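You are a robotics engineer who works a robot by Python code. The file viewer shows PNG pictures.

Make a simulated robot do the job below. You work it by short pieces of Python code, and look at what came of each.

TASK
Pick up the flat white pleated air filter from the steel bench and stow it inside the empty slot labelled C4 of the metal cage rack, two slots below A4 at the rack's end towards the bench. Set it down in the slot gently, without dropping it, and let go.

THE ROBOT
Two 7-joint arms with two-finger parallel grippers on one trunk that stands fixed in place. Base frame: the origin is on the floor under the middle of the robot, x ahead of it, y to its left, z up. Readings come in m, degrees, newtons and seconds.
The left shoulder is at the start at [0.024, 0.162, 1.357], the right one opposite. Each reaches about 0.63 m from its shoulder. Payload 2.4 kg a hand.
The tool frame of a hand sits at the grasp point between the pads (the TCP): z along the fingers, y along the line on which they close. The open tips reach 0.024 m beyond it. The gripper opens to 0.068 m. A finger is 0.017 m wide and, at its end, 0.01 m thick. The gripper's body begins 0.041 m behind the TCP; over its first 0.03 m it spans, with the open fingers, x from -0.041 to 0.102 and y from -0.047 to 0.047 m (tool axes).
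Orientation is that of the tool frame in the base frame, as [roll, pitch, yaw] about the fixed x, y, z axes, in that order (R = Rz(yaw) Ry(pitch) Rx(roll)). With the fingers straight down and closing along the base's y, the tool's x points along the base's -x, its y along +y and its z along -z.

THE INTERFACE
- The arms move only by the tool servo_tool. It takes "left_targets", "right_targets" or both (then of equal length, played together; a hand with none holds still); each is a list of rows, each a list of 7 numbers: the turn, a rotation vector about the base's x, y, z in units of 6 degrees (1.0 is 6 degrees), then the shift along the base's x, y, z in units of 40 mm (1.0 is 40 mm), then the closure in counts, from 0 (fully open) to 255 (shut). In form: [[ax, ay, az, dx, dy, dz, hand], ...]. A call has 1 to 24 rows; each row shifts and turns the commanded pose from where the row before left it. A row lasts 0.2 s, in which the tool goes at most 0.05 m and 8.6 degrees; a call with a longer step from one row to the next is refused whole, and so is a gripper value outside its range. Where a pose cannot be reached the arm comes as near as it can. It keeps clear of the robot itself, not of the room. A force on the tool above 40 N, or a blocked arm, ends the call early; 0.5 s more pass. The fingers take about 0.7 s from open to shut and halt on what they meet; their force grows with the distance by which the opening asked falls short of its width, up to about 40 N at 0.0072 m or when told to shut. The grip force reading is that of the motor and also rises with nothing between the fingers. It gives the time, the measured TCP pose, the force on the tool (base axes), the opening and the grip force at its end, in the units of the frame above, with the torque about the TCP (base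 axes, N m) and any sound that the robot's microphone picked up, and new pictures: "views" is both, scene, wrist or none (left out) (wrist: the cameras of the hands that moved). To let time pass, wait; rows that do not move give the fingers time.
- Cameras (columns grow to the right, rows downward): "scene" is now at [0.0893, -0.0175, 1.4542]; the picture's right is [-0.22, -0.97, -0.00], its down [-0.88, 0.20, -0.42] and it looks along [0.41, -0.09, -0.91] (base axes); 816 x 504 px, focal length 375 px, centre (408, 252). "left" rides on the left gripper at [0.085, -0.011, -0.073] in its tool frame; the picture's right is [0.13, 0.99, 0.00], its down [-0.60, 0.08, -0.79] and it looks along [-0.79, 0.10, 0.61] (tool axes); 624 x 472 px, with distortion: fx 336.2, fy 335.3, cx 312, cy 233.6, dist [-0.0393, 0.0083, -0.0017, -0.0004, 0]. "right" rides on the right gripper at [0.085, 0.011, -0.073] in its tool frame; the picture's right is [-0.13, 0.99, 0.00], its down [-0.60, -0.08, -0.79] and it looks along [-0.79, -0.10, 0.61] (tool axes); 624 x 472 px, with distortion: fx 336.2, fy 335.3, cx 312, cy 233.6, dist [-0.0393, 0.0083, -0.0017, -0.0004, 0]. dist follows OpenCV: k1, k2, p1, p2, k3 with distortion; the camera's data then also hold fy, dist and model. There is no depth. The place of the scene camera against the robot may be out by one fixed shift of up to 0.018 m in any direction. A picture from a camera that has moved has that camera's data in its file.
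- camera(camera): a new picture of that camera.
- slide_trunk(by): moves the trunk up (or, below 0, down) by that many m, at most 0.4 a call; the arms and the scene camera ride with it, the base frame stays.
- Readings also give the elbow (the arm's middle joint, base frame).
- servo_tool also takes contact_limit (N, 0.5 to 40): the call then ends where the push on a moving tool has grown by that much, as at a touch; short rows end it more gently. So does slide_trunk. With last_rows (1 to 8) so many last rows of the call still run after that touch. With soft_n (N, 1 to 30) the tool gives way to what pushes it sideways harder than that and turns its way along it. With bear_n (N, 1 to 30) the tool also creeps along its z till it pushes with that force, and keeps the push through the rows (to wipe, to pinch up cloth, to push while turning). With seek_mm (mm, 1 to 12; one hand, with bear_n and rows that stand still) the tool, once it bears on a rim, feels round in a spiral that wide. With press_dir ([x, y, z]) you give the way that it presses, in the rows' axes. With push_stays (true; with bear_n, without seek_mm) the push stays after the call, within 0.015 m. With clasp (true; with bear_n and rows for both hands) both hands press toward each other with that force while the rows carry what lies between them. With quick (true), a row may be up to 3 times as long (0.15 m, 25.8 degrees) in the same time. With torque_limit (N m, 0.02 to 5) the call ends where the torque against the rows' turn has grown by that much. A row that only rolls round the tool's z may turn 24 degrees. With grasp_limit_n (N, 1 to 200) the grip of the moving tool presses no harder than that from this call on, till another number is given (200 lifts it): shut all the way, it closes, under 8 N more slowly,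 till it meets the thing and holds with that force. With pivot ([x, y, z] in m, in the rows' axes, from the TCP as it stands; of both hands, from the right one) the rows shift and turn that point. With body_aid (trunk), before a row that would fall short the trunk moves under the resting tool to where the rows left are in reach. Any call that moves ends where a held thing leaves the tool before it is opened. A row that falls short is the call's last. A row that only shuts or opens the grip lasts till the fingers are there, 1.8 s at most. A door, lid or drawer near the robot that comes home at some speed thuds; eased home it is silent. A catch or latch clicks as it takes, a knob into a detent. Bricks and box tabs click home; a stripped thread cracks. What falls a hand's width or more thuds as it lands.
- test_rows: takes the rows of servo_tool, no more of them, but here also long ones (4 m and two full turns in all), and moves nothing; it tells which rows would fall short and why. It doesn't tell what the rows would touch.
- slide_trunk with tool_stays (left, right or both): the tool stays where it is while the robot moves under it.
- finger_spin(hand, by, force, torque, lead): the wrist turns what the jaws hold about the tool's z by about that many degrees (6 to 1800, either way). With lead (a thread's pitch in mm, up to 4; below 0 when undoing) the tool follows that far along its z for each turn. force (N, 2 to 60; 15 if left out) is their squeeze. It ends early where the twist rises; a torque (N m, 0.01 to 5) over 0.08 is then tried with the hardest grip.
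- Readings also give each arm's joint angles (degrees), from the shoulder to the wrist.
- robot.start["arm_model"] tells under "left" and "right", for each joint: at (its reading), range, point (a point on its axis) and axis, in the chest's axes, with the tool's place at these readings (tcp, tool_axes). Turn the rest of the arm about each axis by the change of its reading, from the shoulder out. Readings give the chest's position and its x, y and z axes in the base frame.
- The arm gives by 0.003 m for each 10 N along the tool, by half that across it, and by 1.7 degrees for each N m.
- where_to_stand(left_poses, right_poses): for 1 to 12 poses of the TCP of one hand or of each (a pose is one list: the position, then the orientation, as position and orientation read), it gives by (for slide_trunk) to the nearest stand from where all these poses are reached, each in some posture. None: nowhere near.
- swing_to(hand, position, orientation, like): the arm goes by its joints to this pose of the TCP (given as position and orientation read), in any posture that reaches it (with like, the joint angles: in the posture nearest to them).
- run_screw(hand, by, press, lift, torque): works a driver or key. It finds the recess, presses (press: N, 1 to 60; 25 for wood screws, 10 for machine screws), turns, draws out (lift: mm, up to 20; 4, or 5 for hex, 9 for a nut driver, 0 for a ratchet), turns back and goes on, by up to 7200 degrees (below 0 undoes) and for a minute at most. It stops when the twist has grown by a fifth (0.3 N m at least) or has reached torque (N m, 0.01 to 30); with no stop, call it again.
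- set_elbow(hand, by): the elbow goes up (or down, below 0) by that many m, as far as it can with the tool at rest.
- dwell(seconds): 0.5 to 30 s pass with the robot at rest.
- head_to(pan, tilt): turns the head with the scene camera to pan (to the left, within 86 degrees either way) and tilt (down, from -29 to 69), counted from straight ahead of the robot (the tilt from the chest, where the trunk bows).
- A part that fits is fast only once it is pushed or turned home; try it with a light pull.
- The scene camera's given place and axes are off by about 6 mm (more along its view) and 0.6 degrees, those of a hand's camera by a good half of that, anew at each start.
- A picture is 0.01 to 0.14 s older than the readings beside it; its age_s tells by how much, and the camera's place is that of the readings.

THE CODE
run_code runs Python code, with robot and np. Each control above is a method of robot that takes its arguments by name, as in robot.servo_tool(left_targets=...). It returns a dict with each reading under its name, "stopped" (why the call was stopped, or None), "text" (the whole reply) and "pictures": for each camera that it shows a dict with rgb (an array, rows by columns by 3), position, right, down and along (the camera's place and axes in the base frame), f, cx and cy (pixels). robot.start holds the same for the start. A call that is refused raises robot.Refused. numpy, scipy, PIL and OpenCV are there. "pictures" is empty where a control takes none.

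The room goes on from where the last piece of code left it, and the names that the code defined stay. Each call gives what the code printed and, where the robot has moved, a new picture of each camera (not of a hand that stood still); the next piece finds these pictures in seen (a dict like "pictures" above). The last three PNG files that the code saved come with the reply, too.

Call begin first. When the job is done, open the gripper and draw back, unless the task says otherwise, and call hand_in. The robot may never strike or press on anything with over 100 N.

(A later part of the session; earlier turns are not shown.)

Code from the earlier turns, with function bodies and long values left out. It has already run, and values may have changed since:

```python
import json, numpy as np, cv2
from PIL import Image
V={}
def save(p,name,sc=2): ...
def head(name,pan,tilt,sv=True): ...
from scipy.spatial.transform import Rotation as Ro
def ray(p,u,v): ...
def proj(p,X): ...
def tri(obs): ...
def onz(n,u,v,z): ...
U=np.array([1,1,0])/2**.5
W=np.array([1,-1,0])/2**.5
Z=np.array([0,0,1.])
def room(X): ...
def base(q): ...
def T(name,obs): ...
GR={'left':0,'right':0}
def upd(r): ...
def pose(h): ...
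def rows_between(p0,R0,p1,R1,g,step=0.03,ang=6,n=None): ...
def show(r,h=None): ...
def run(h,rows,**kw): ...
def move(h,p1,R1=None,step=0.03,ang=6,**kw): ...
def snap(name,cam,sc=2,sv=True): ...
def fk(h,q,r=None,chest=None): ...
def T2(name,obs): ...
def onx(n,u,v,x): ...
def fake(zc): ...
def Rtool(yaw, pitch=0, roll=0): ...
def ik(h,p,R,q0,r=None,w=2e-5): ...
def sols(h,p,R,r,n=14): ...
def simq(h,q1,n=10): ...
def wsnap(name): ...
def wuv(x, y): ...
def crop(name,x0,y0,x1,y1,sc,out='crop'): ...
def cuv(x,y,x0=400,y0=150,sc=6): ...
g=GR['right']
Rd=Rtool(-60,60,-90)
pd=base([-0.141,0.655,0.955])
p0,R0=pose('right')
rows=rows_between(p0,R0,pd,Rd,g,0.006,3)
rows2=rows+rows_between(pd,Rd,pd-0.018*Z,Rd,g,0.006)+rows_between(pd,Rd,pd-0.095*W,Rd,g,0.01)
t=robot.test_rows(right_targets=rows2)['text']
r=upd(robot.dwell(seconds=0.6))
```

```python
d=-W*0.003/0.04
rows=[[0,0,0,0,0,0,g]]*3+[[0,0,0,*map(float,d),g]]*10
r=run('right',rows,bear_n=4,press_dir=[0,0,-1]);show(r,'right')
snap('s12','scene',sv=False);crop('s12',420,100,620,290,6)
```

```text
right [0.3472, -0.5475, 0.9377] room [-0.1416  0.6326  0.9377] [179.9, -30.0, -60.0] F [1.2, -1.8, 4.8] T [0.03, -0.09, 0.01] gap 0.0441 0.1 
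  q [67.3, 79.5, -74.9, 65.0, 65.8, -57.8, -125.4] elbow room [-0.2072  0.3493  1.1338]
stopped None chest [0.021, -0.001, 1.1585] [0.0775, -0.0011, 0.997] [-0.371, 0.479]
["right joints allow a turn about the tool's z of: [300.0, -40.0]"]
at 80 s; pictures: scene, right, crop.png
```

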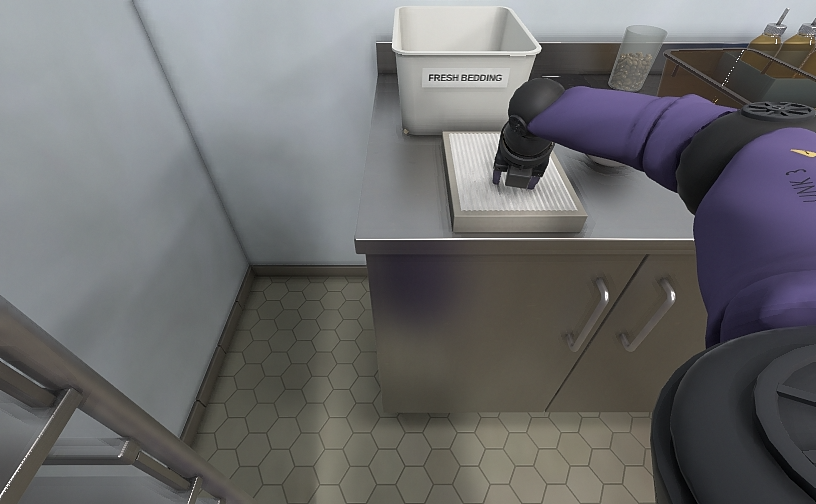

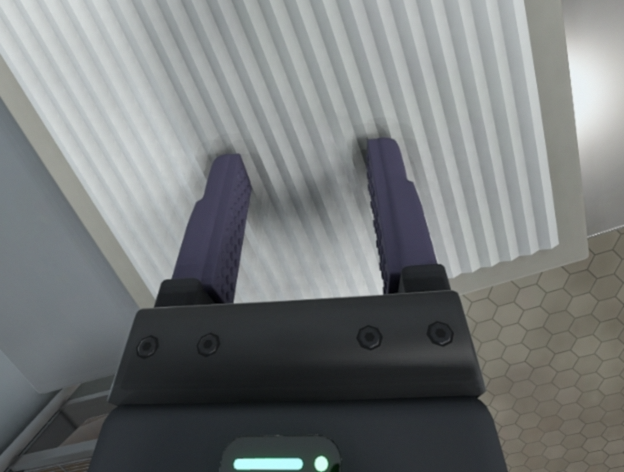

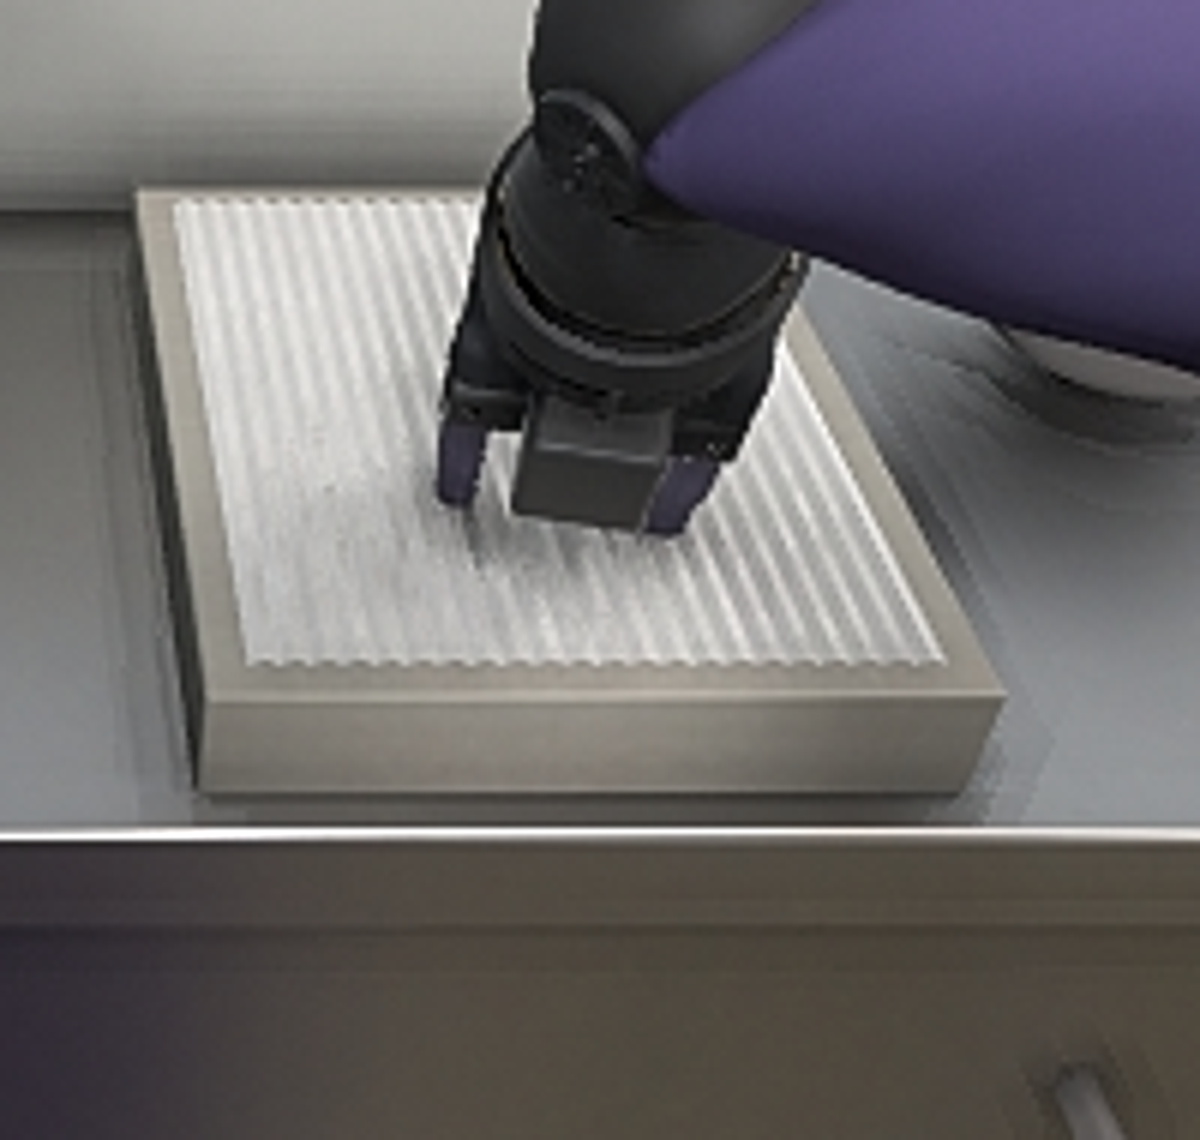

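```python
print(room(onz('s12',*cuv(205,695,420,100),0.914)),room(onz('s12',*cuv(1006,696,420,100),0.914)))
d=-W*0.0032/0.04
rows=[[0,0,0,0,0,0,g]]*2+[[0,0,0,*map(float,d),g]]*21
r=run('right',rows,bear_n=4,press_dir=[0,0,-1]);show(r,'right')
r=move('right',pose('right')[0]+0.04*Z,step=0.008);show(r,'right')
snap('s13','scene',sv=False);crop('s13',420,100,620,290,6)
```

```text
[-0.0443  0.5744  0.914 ] [-0.2505  0.5744  0.914 ]
right [0.2989, -0.4984, 0.9375] room [-0.1411  0.5638  0.9375] [179.9, -30.0, -59.9] F [1.2, -2.4, 3.7] T [-0.06, -0.09, -0.01] gap 0.0441 0.0 
  q [62.3, 94.3, -77.5, 95.0, 59.9, -58.6, -105.7] elbow room [-0.2488  0.3207  1.1555]
stopped None chest [0.0197, -0.0024, 1.1585] [0.0771, -0.0011, 0.997] [-0.371, 0.479]
["right joints allow a turn about the tool's z of: [280.0, -60.0]"]
right [0.2986, -0.4997, 0.9789] room [-0.1422  0.5645  0.9789] [179.8, -29.8, -59.8] F [0.9, 0.1, -1.3] T [0.01, -0.03, 0.02] gap 0.0441 0.0 
  q [65.4, 96.6, -72.0, 96.8, 63.5, -66.1, -110.8] elbow room [-0.2581  0.3127  1.1644]
stopped None chest [0.0199, -0.0027, 1.1585] [0.0772, -0.0013, 0.997] [-0.371, 0.479]
["right joints allow a turn about the tool's z of: [280.0, -60.0]"]
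at 87 s; pictures: scene, right, crop.png
```

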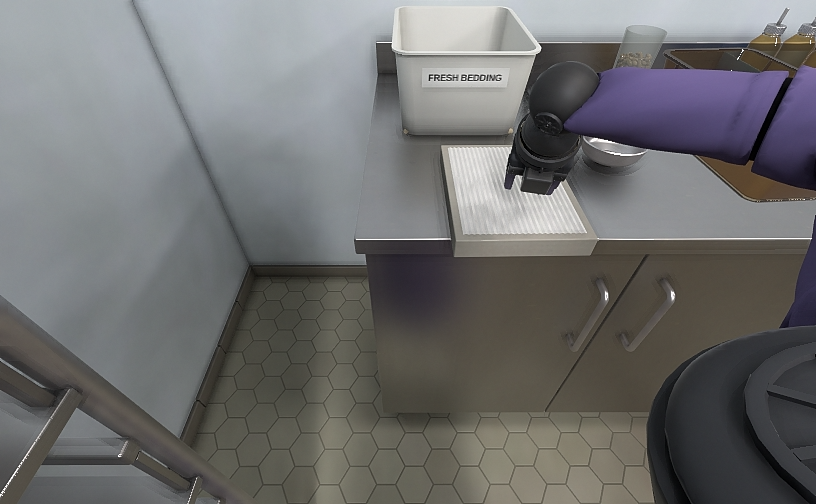

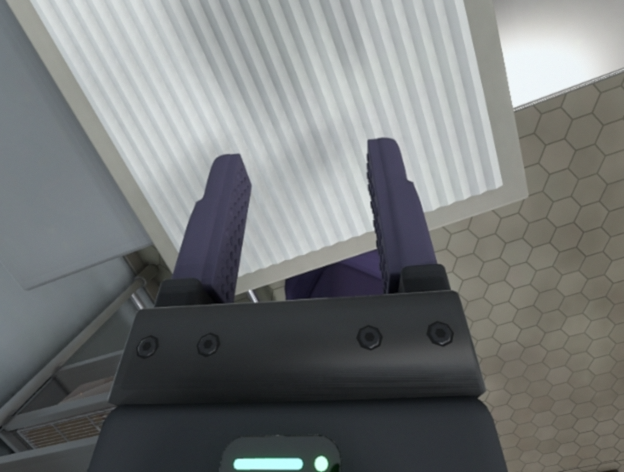

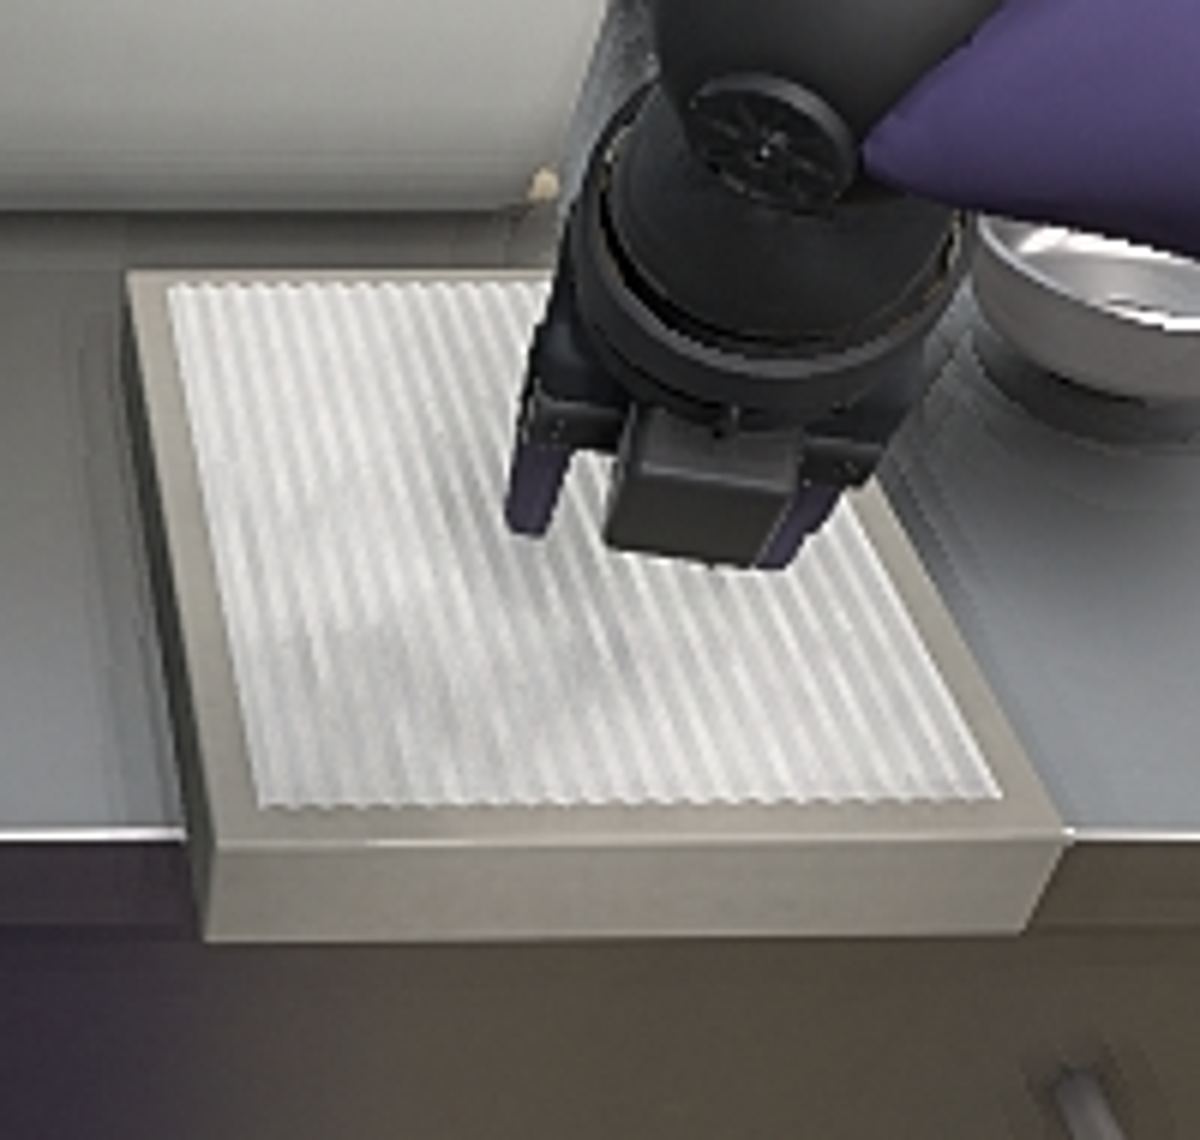

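```python
V['r7']=seen['right']
print([room(onz('s13',*cuv(*uv,420,100),0.914)) for uv in [(216,842),(1064,836),(128,272)]])
print('wrist: NR',room(onz('r7',528,198,0.914)),'edge',room(onz('r7',240,293,0.914)),'bench edge',room(onz('r7',570,88,0.884)))
p0,R0=pose('right')
GR['right']=g=0
m2=base([-0.14,0.51,1.0]);Rm2=Rtool(-48,42,-65)
m1=base([-0.143,0.445,0.97]);Rm1=Rtool(-45,12,-15)
pg=base([-0.143,0.445,0.899]);Rg=Rtool(-45)
rows=rows_between(p0,R0,m2,Rm2,g,0.02,6)+rows_between(m2,Rm2,m1,Rm1,g,0.02,6)+rows_between(m1,Rm1,pg,Rg,g,0.02,6)
t=robot.test_rows(right_targets=rows[:24])['text'];print(len(rows),t)
if 'every row' in t:
    r=run('right',rows);show(r,'right')
    r=upd(robot.dwell(seconds=1.5))
    snap('s14','scene');wsnap('r8')
```

```text
[array([-0.0426,  0.519 ,  0.914 ]), array([-0.247 ,  0.5214,  0.914 ]), array([-0.0378,  0.7894,  0.914 ])]
wrist: NR [-0.2369  0.5154  0.914 ] edge [-0.0694  0.513   0.914 ] bench edge [-0.28    0.5555  0.884 ]
19 every row is in reach
right [0.2157, -0.4143, 0.8993] room [-0.1404  0.4455  0.8993] [-89.4, 0.0, -134.9] F [0.8, 0.2, 0.2] T [0.01, 0.03, 0.02] gap 0.0679 0.0 
  q [63.2, 75.9, -142.8, 113.6, -36.9, -112.5, 66.4] elbow room [-0.2104  0.3396  1.1   ]
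stopped None chest [0.0198, -0.0022, 1.158] [0.0773, -0.0009, 0.997] [-0.371, 0.479]
["right joints allow a turn about the tool's z of: [110.0, -60.0]"]
at 93 s; pictures: scene, right, s14.png, r8.png
```

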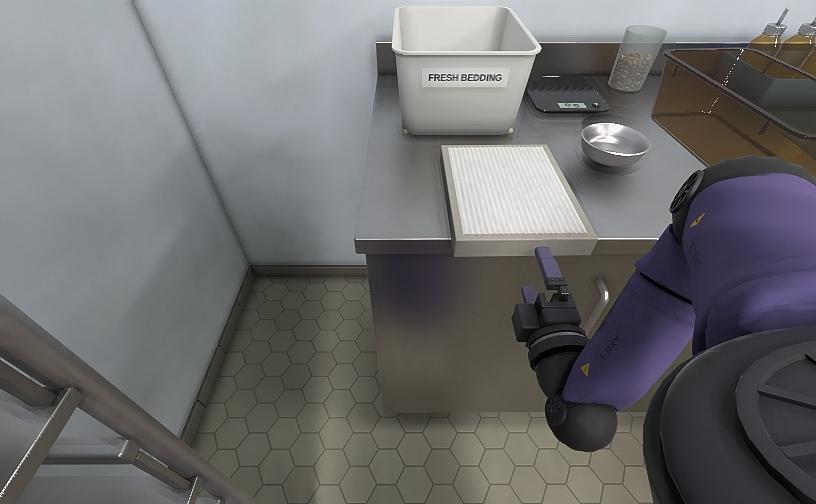

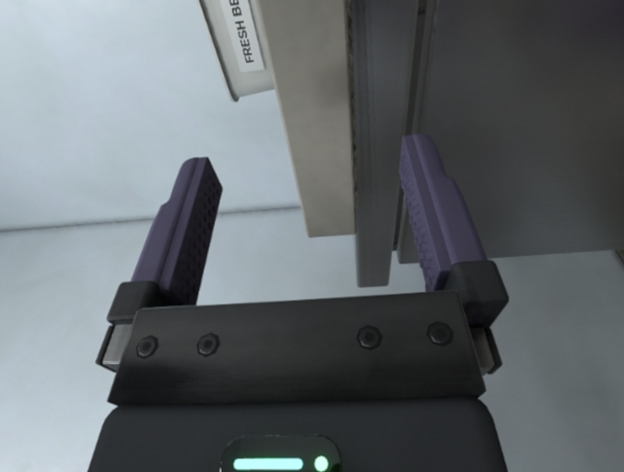

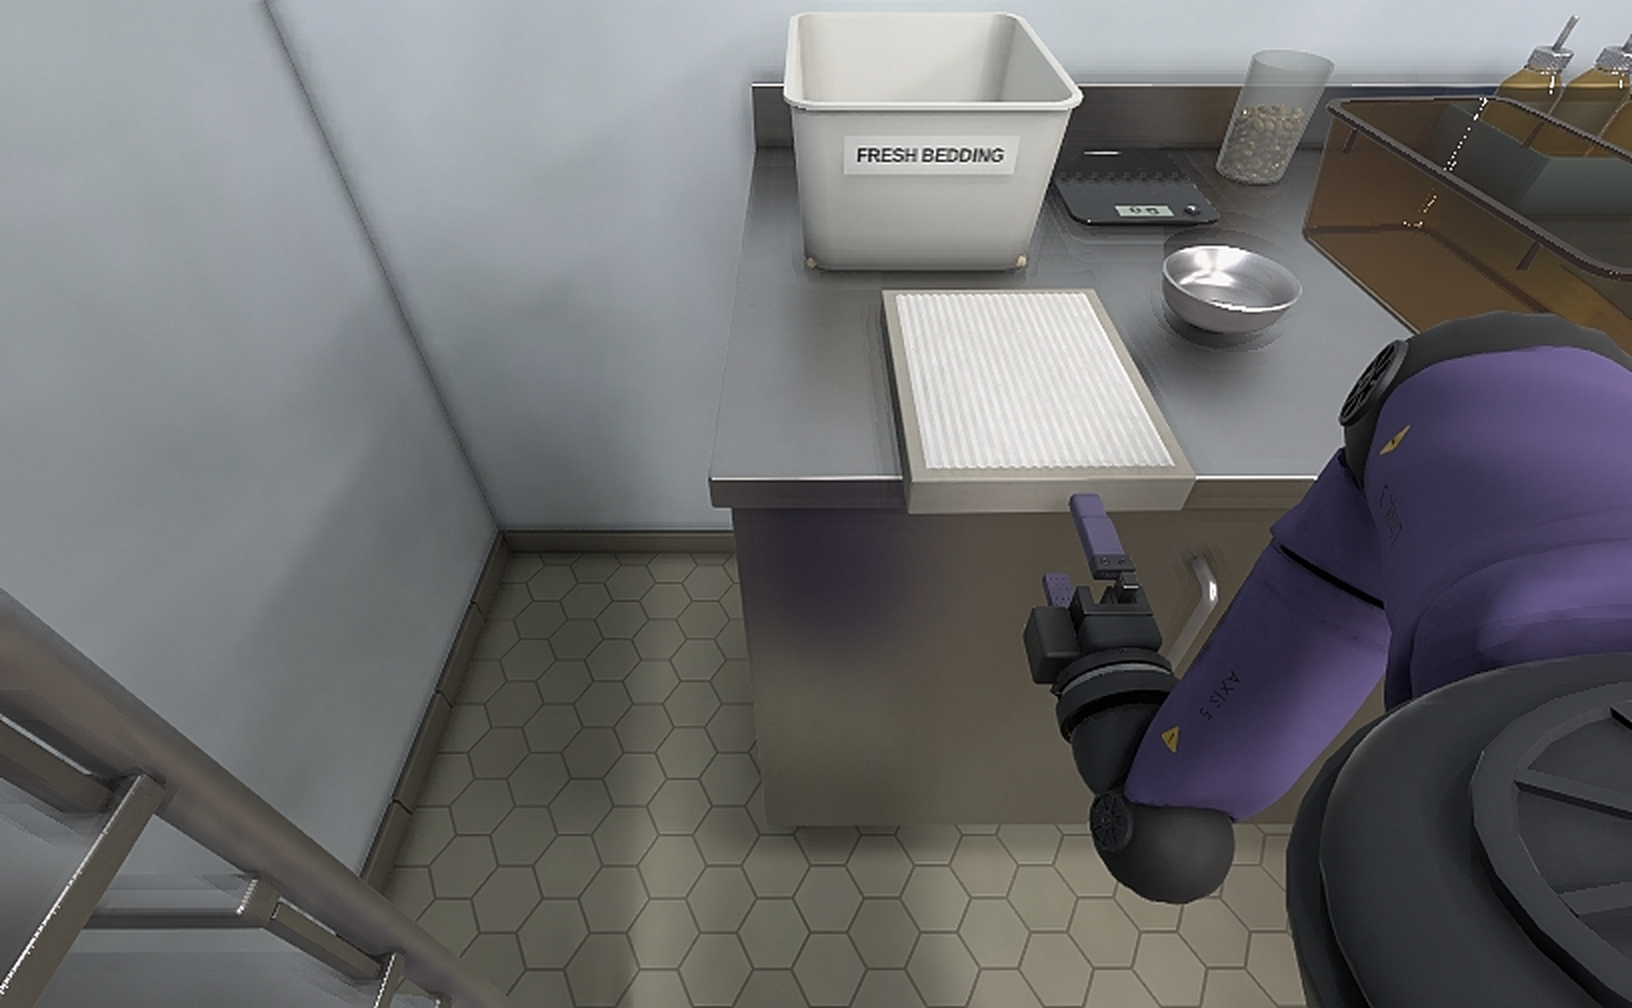

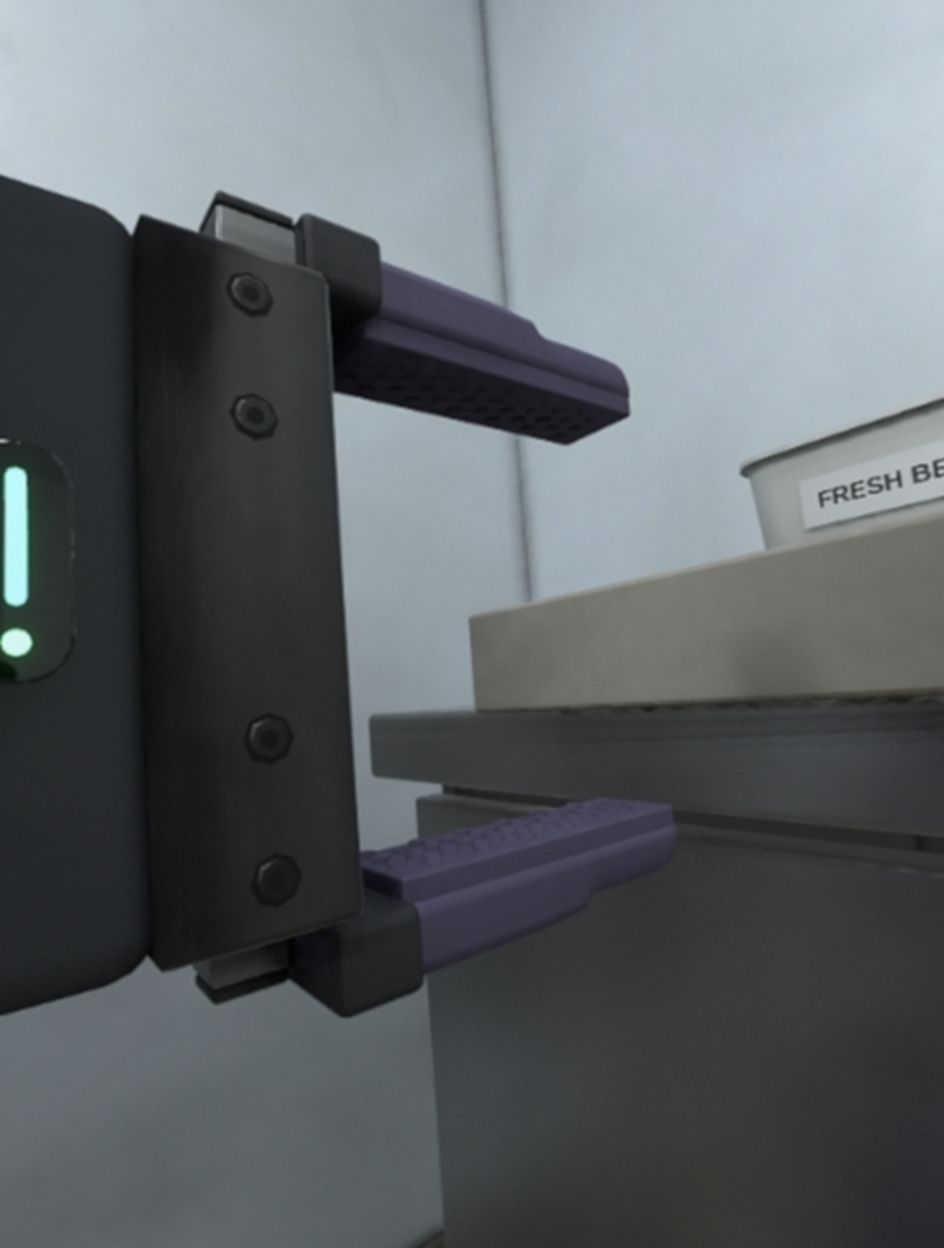

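```python
r=upd(robot.set_elbow(hand='right',by=-0.07));show(r,'right')
T('NLt',[('s14',456,240),('r8',*wuv(469,617))])
T('NLb',[('s14',454.5,256.5),('r8',*wuv(476,712))])
T('bench',[('s14',354.5,239),('r8',*wuv(370,715))])
Rg=Rtool(-44.3)
r=move('right',base([-0.140,0.48,0.899]),Rg,step=0.01,contact_limit=4);show(r,'right')
if not r['stopped']:
    r=move('right',base([-0.140,0.524,0.899]),Rg,step=0.003,contact_limit=3);show(r,'right')
snap('s15','scene',sv=False);crop('s15',420,130,620,320,6);wsnap('r9')
```

```text
right [0.2152, -0.4143, 0.8995] room [-0.1408  0.4451  0.8995] [-89.9, 0.3, -135.1] F [1.1, 0.7, 0.5] T [-0.01, 0.0, -0.01] gap 0.0679 0.1 
  q [-41.1, 70.3, -20.7, 114.3, -57.6, -90.9, 46.6] elbow room [-0.2784  0.2635  1.0741]
stopped None chest [0.0181, -0.0009, 1.1568] [0.077, -0.0007, 0.997] [-0.371, 0.479]
['right hand out of reach, approached as far as the arm can: row 1']
NLt [ 0.3338 -0.3925  0.9163] room [-0.0415  0.5135  0.9163] [[-0.6, 1.0], [-1.8, -1.6]]
NLb [ 0.3327 -0.3927  0.8833] room [-0.0424  0.5129  0.8833] [[-0.4, 0.9], [-1.7, -1.6]]
bench [ 0.4695 -0.3136  0.8816] room [0.1102 0.5537 0.8816] [[-0.1, 0.4], [-0.4, -0.4]]
right [0.2396, -0.4384, 0.8985] room [-0.1406  0.4794  0.8985] [-89.8, -0.2, -134.6] F [-0.8, 0.2, 0.1] T [0.03, 0.0, -0.01] gap 0.0679 0.0 
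  q [-36.5, 71.2, -19.5, 108.2, -54.7, -83.9, 47.7] elbow room [-0.2739  0.2761  1.0751]
stopped None chest [0.0185, -0.0011, 1.1569] [0.0773, -0.0009, 0.997] [-0.371, 0.479]
["right joints allow a turn about the tool's z of: [140.0, -220.0]"]
right [0.271, -0.4719, 0.8978] room [-0.1421  0.5253  0.8978] [-89.8, -0.1, -134.1] F [0.6, 0.3, 0.7] T [-0.02, -0.01, 0.01] gap 0.0679 0.0 
  q [-29.1, 70.7, -18.8, 98.8, -53.1, -73.5, 49.1] elbow room [-0.2654  0.2807  1.0677]
stopped None chest [0.0203, -0.0, 1.1574] [0.0775, -0.001, 0.997] [-0.371, 0.479]
["right joints allow a turn about the tool's z of: [360.0, -230.0]"]
at 101 s; pictures: scene, right, crop.png, r9.png
```

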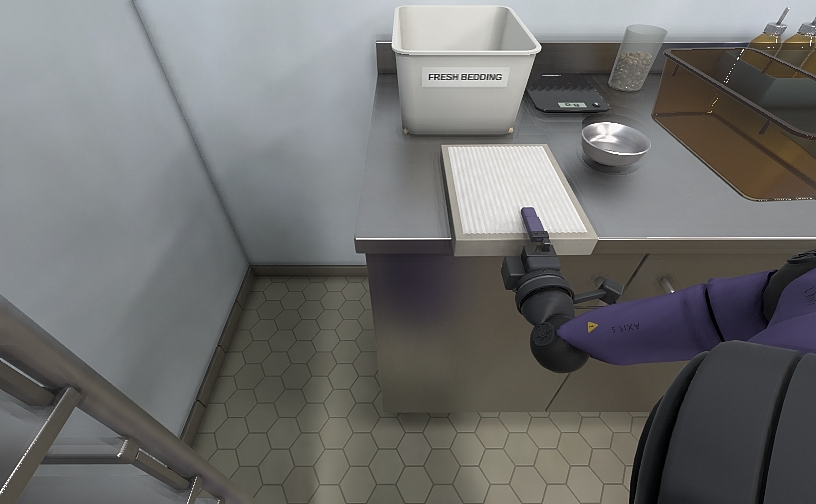

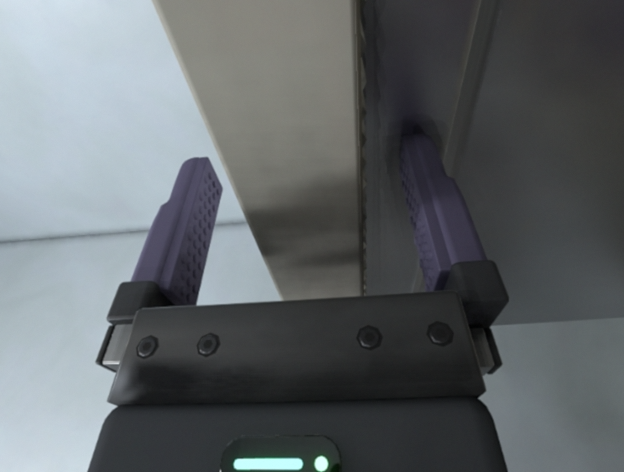

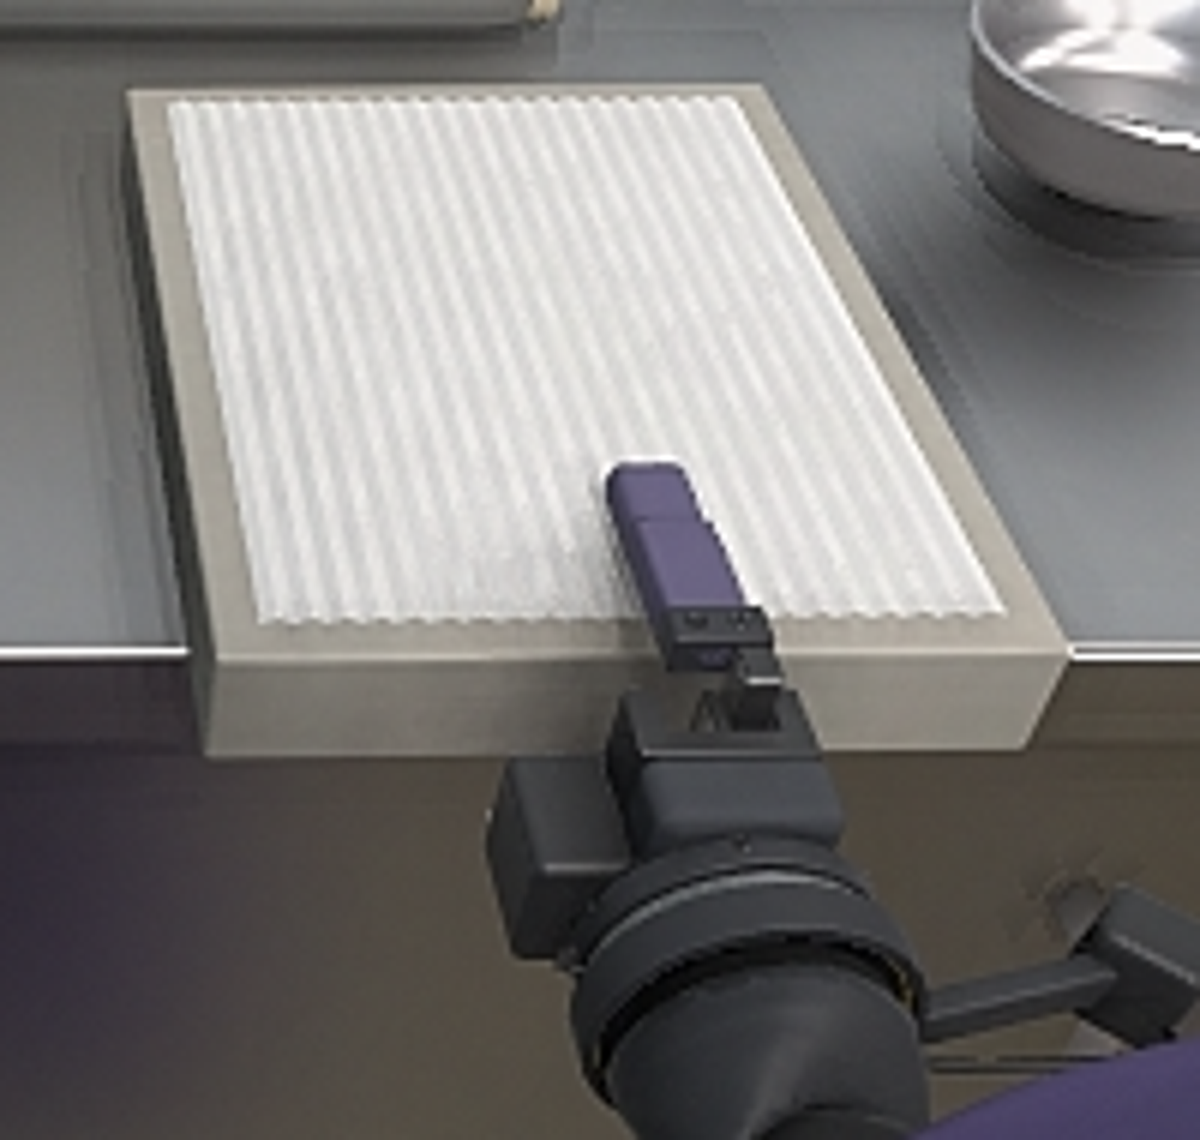

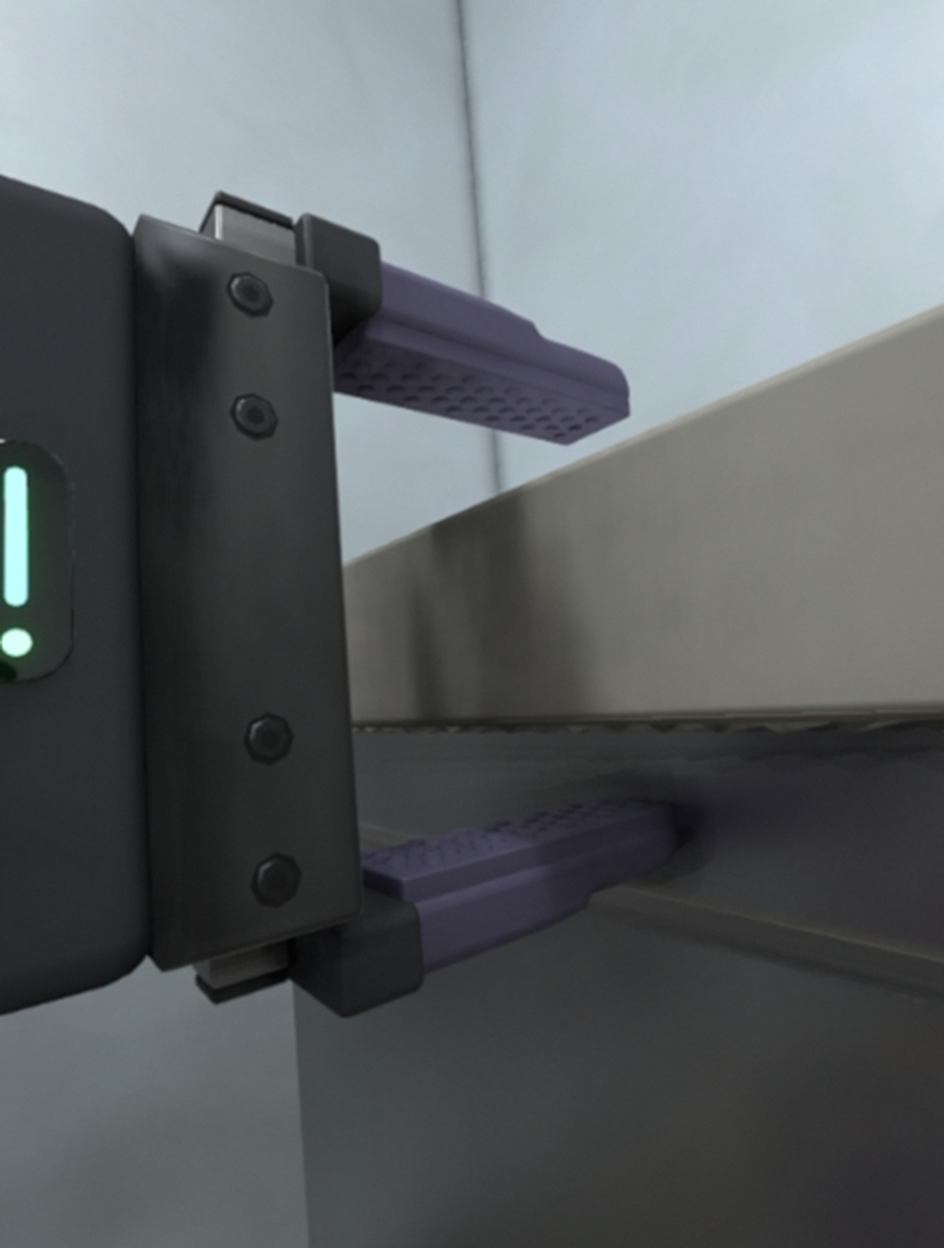

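```python
r=run('right',[[0,0,0,0,0,0.0012/0.04,60],[0,0,0,0,0,0,90]]);
GR['right']=g=255
r=run('right',[[0,0,0,0,0,0,255]]*8,grasp_limit_n=28);show(r,'right')
pG,RG=pose('right')
r=move('right',pG+0.025*Z,step=0.004);show(r,'right')
r=upd(robot.dwell(seconds=1));show(r,'right')
snap('s16','scene',sv=False);crop('s16',420,100,620,290,6);wsnap('r10')
```

```text
right [0.2699, -0.4709, 0.8996] room [-0.1421  0.5238  0.8996] [-90.2, -0.1, -134.1] F [1.3, -0.5, -0.5] T [-0.02, -0.02, 0.03] gap 0.0337 23.7 
  q [-29.9, 71.5, -18.4, 99.3, -52.5, -73.6, 49.5] elbow room [-0.2641  0.2822  1.0708]
stopped None chest [0.0203, -0.0001, 1.1574] [0.0775, -0.001, 0.997] [-0.371, 0.479]
["right joints allow a turn about the tool's z of: [360.0, -230.0]"]
right [0.2718, -0.4718, 0.924] room [-0.1414  0.5258  0.924 ] [-89.9, -0.1, -134.0] F [-0.4, 0.4, -1.4] T [0.09, 0.11, 0.0] gap 0.0337 23.9 
  q [-38.5, 80.3, -13.8, 105.5, -46.3, -78.9, 51.6] elbow room [-0.2637  0.2973  1.1027]
stopped None chest [0.0205, -0.0003, 1.1574] [0.0777, -0.0012, 0.997] [-0.371, 0.479]
["right joints allow a turn about the tool's z of: [360.0, -230.0]"]
right [0.272, -0.4722, 0.9233] room [-0.1416  0.5262  0.9233] [-89.9, 0.0, -134.0] F [0.3, -0.4, -1.7] T [0.12, 0.12, -0.01] gap 0.0337 23.5 
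  q [-38.2, 80.0, -13.9, 105.3, -46.5, -78.7, 51.5] elbow room [-0.2656  0.2971  1.1033]
stopped None chest [0.0205, -0.0003, 1.1574] [0.0777, -0.0012, 0.997] [-0.371, 0.479]
at 107 s; pictures: scene, right, crop.png, r10.png
```

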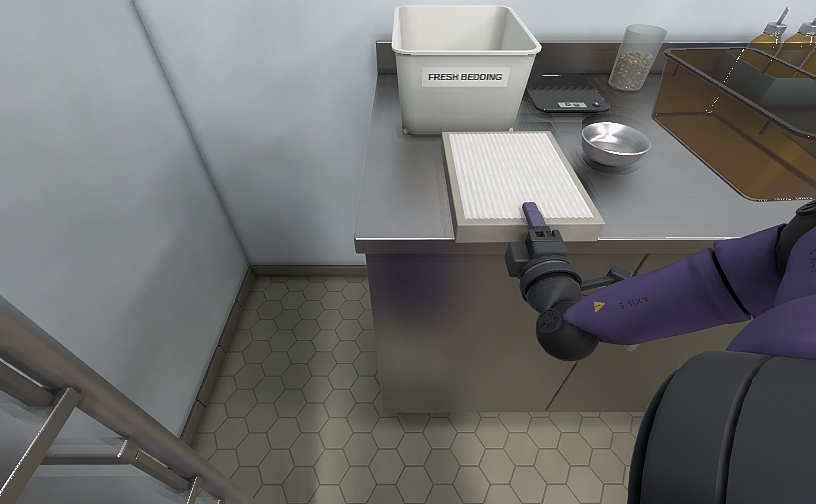

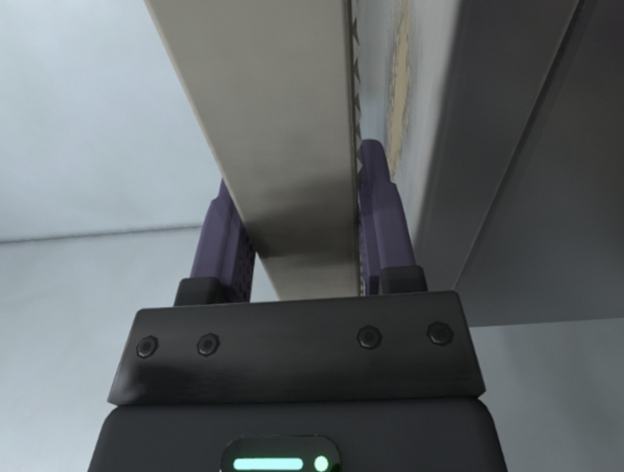

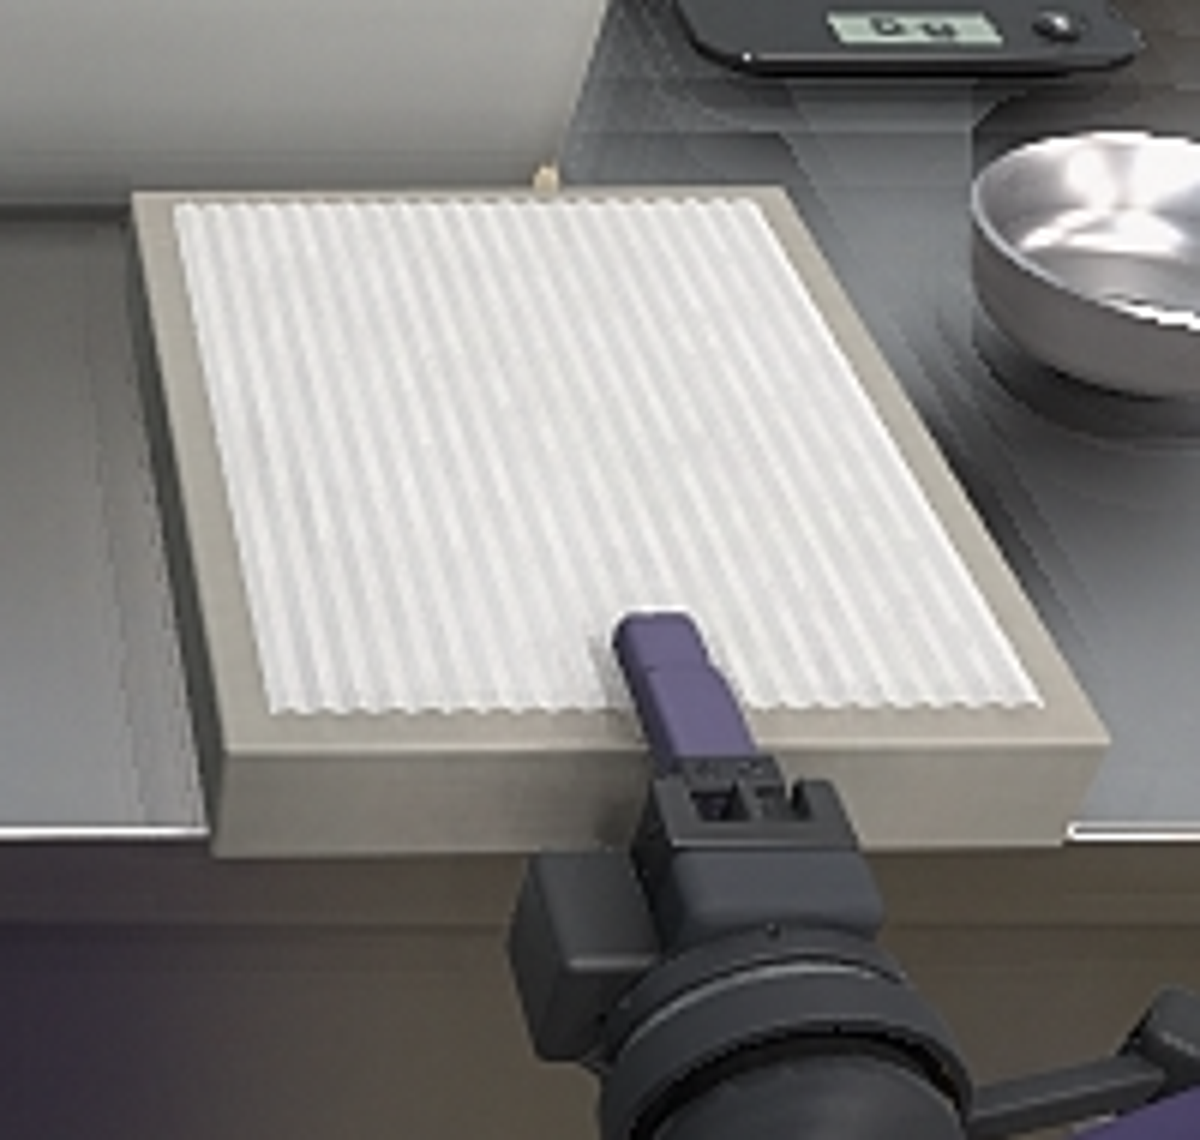

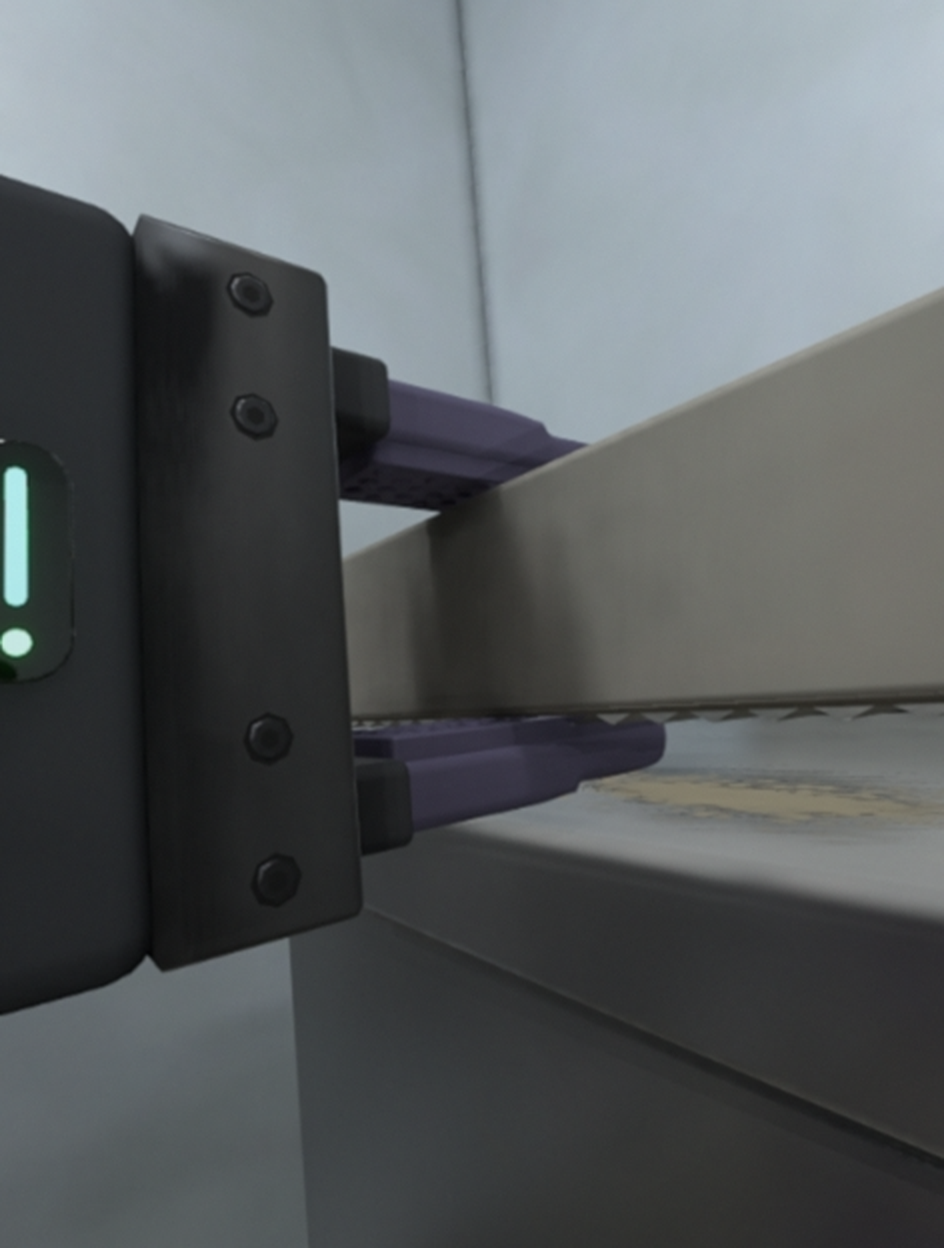

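```python
p0,R0=pose('left')
Rl=Ro.from_rotvec(U*np.radians(-55))*R0
print(Rl.as_matrix()[:,2]@W)
if Rl.as_matrix()[:,2]@W<0: Rl=Ro.from_rotvec(U*np.radians(55))*R0
pl=base([0.14,-0.23,0.77])
rows=rows_between(p0,R0,pl,Rl,0,0.02,5)
t=robot.test_rows(left_targets=rows)['text'];print(len(rows),t)
if 'every row' in t:
    for i in range(0,len(rows),4):
        r=run('left',rows[i:i+4]);print(room(np.array(r['left_elbow'])))
        if room(np.array(r['left_elbow']))[0]>0.19 or r['stopped']:break
    show(r)
def lsnap(name):
    p=snap(name,'left',sv=False)
    Image.fromarray(np.rot90(p['rgb'],2)).resize((1248,944),Image.LANCZOS).save(name+'.png')
def luv(x,y): return 623-((x+0.5)/2-0.5),471-((y+0.5)/2-0.5)
lsnap('l1')
```

```text
0.8181467256248213
12 every row is in reach
[ 0.1327 -0.2953  1.0359]
[ 0.1445 -0.3098  1.0687]
[ 0.1568 -0.3132  1.0824]
left [-0.0627, 0.2611, 0.7696] room [ 0.1403 -0.229   0.7696] [179.9, 54.8, 134.7] F [-0.7, 0.2, -0.1] T [0.0, 0.0, 0.0] gap 0.0678 0.0 
  q [-66.8, 48.8, -21.3, 72.0, 10.7, 61.5, -6.8] elbow room [ 0.1568 -0.3132  1.0824]
right [0.2719, -0.4722, 0.9236] room [-0.1416  0.5262  0.9236] [-90.2, -0.1, -134.0] F [-0.3, 0.3, -1.3] T [0.14, 0.13, -0.01] gap 0.0337 24.6 
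  q [-37.7, 79.5, -14.1, 105.0, -46.6, -78.1, 51.3] elbow room [-0.262   0.298   1.1023]
stopped None chest [0.0209, -0.0008, 1.1575] [0.0767, -0.0008, 0.9971] [-0.371, 0.479]
["left joints allow a turn about the tool's z of: [160.0, -200.0]"]
at 111 s; pictures: scene, left, l1.png
```

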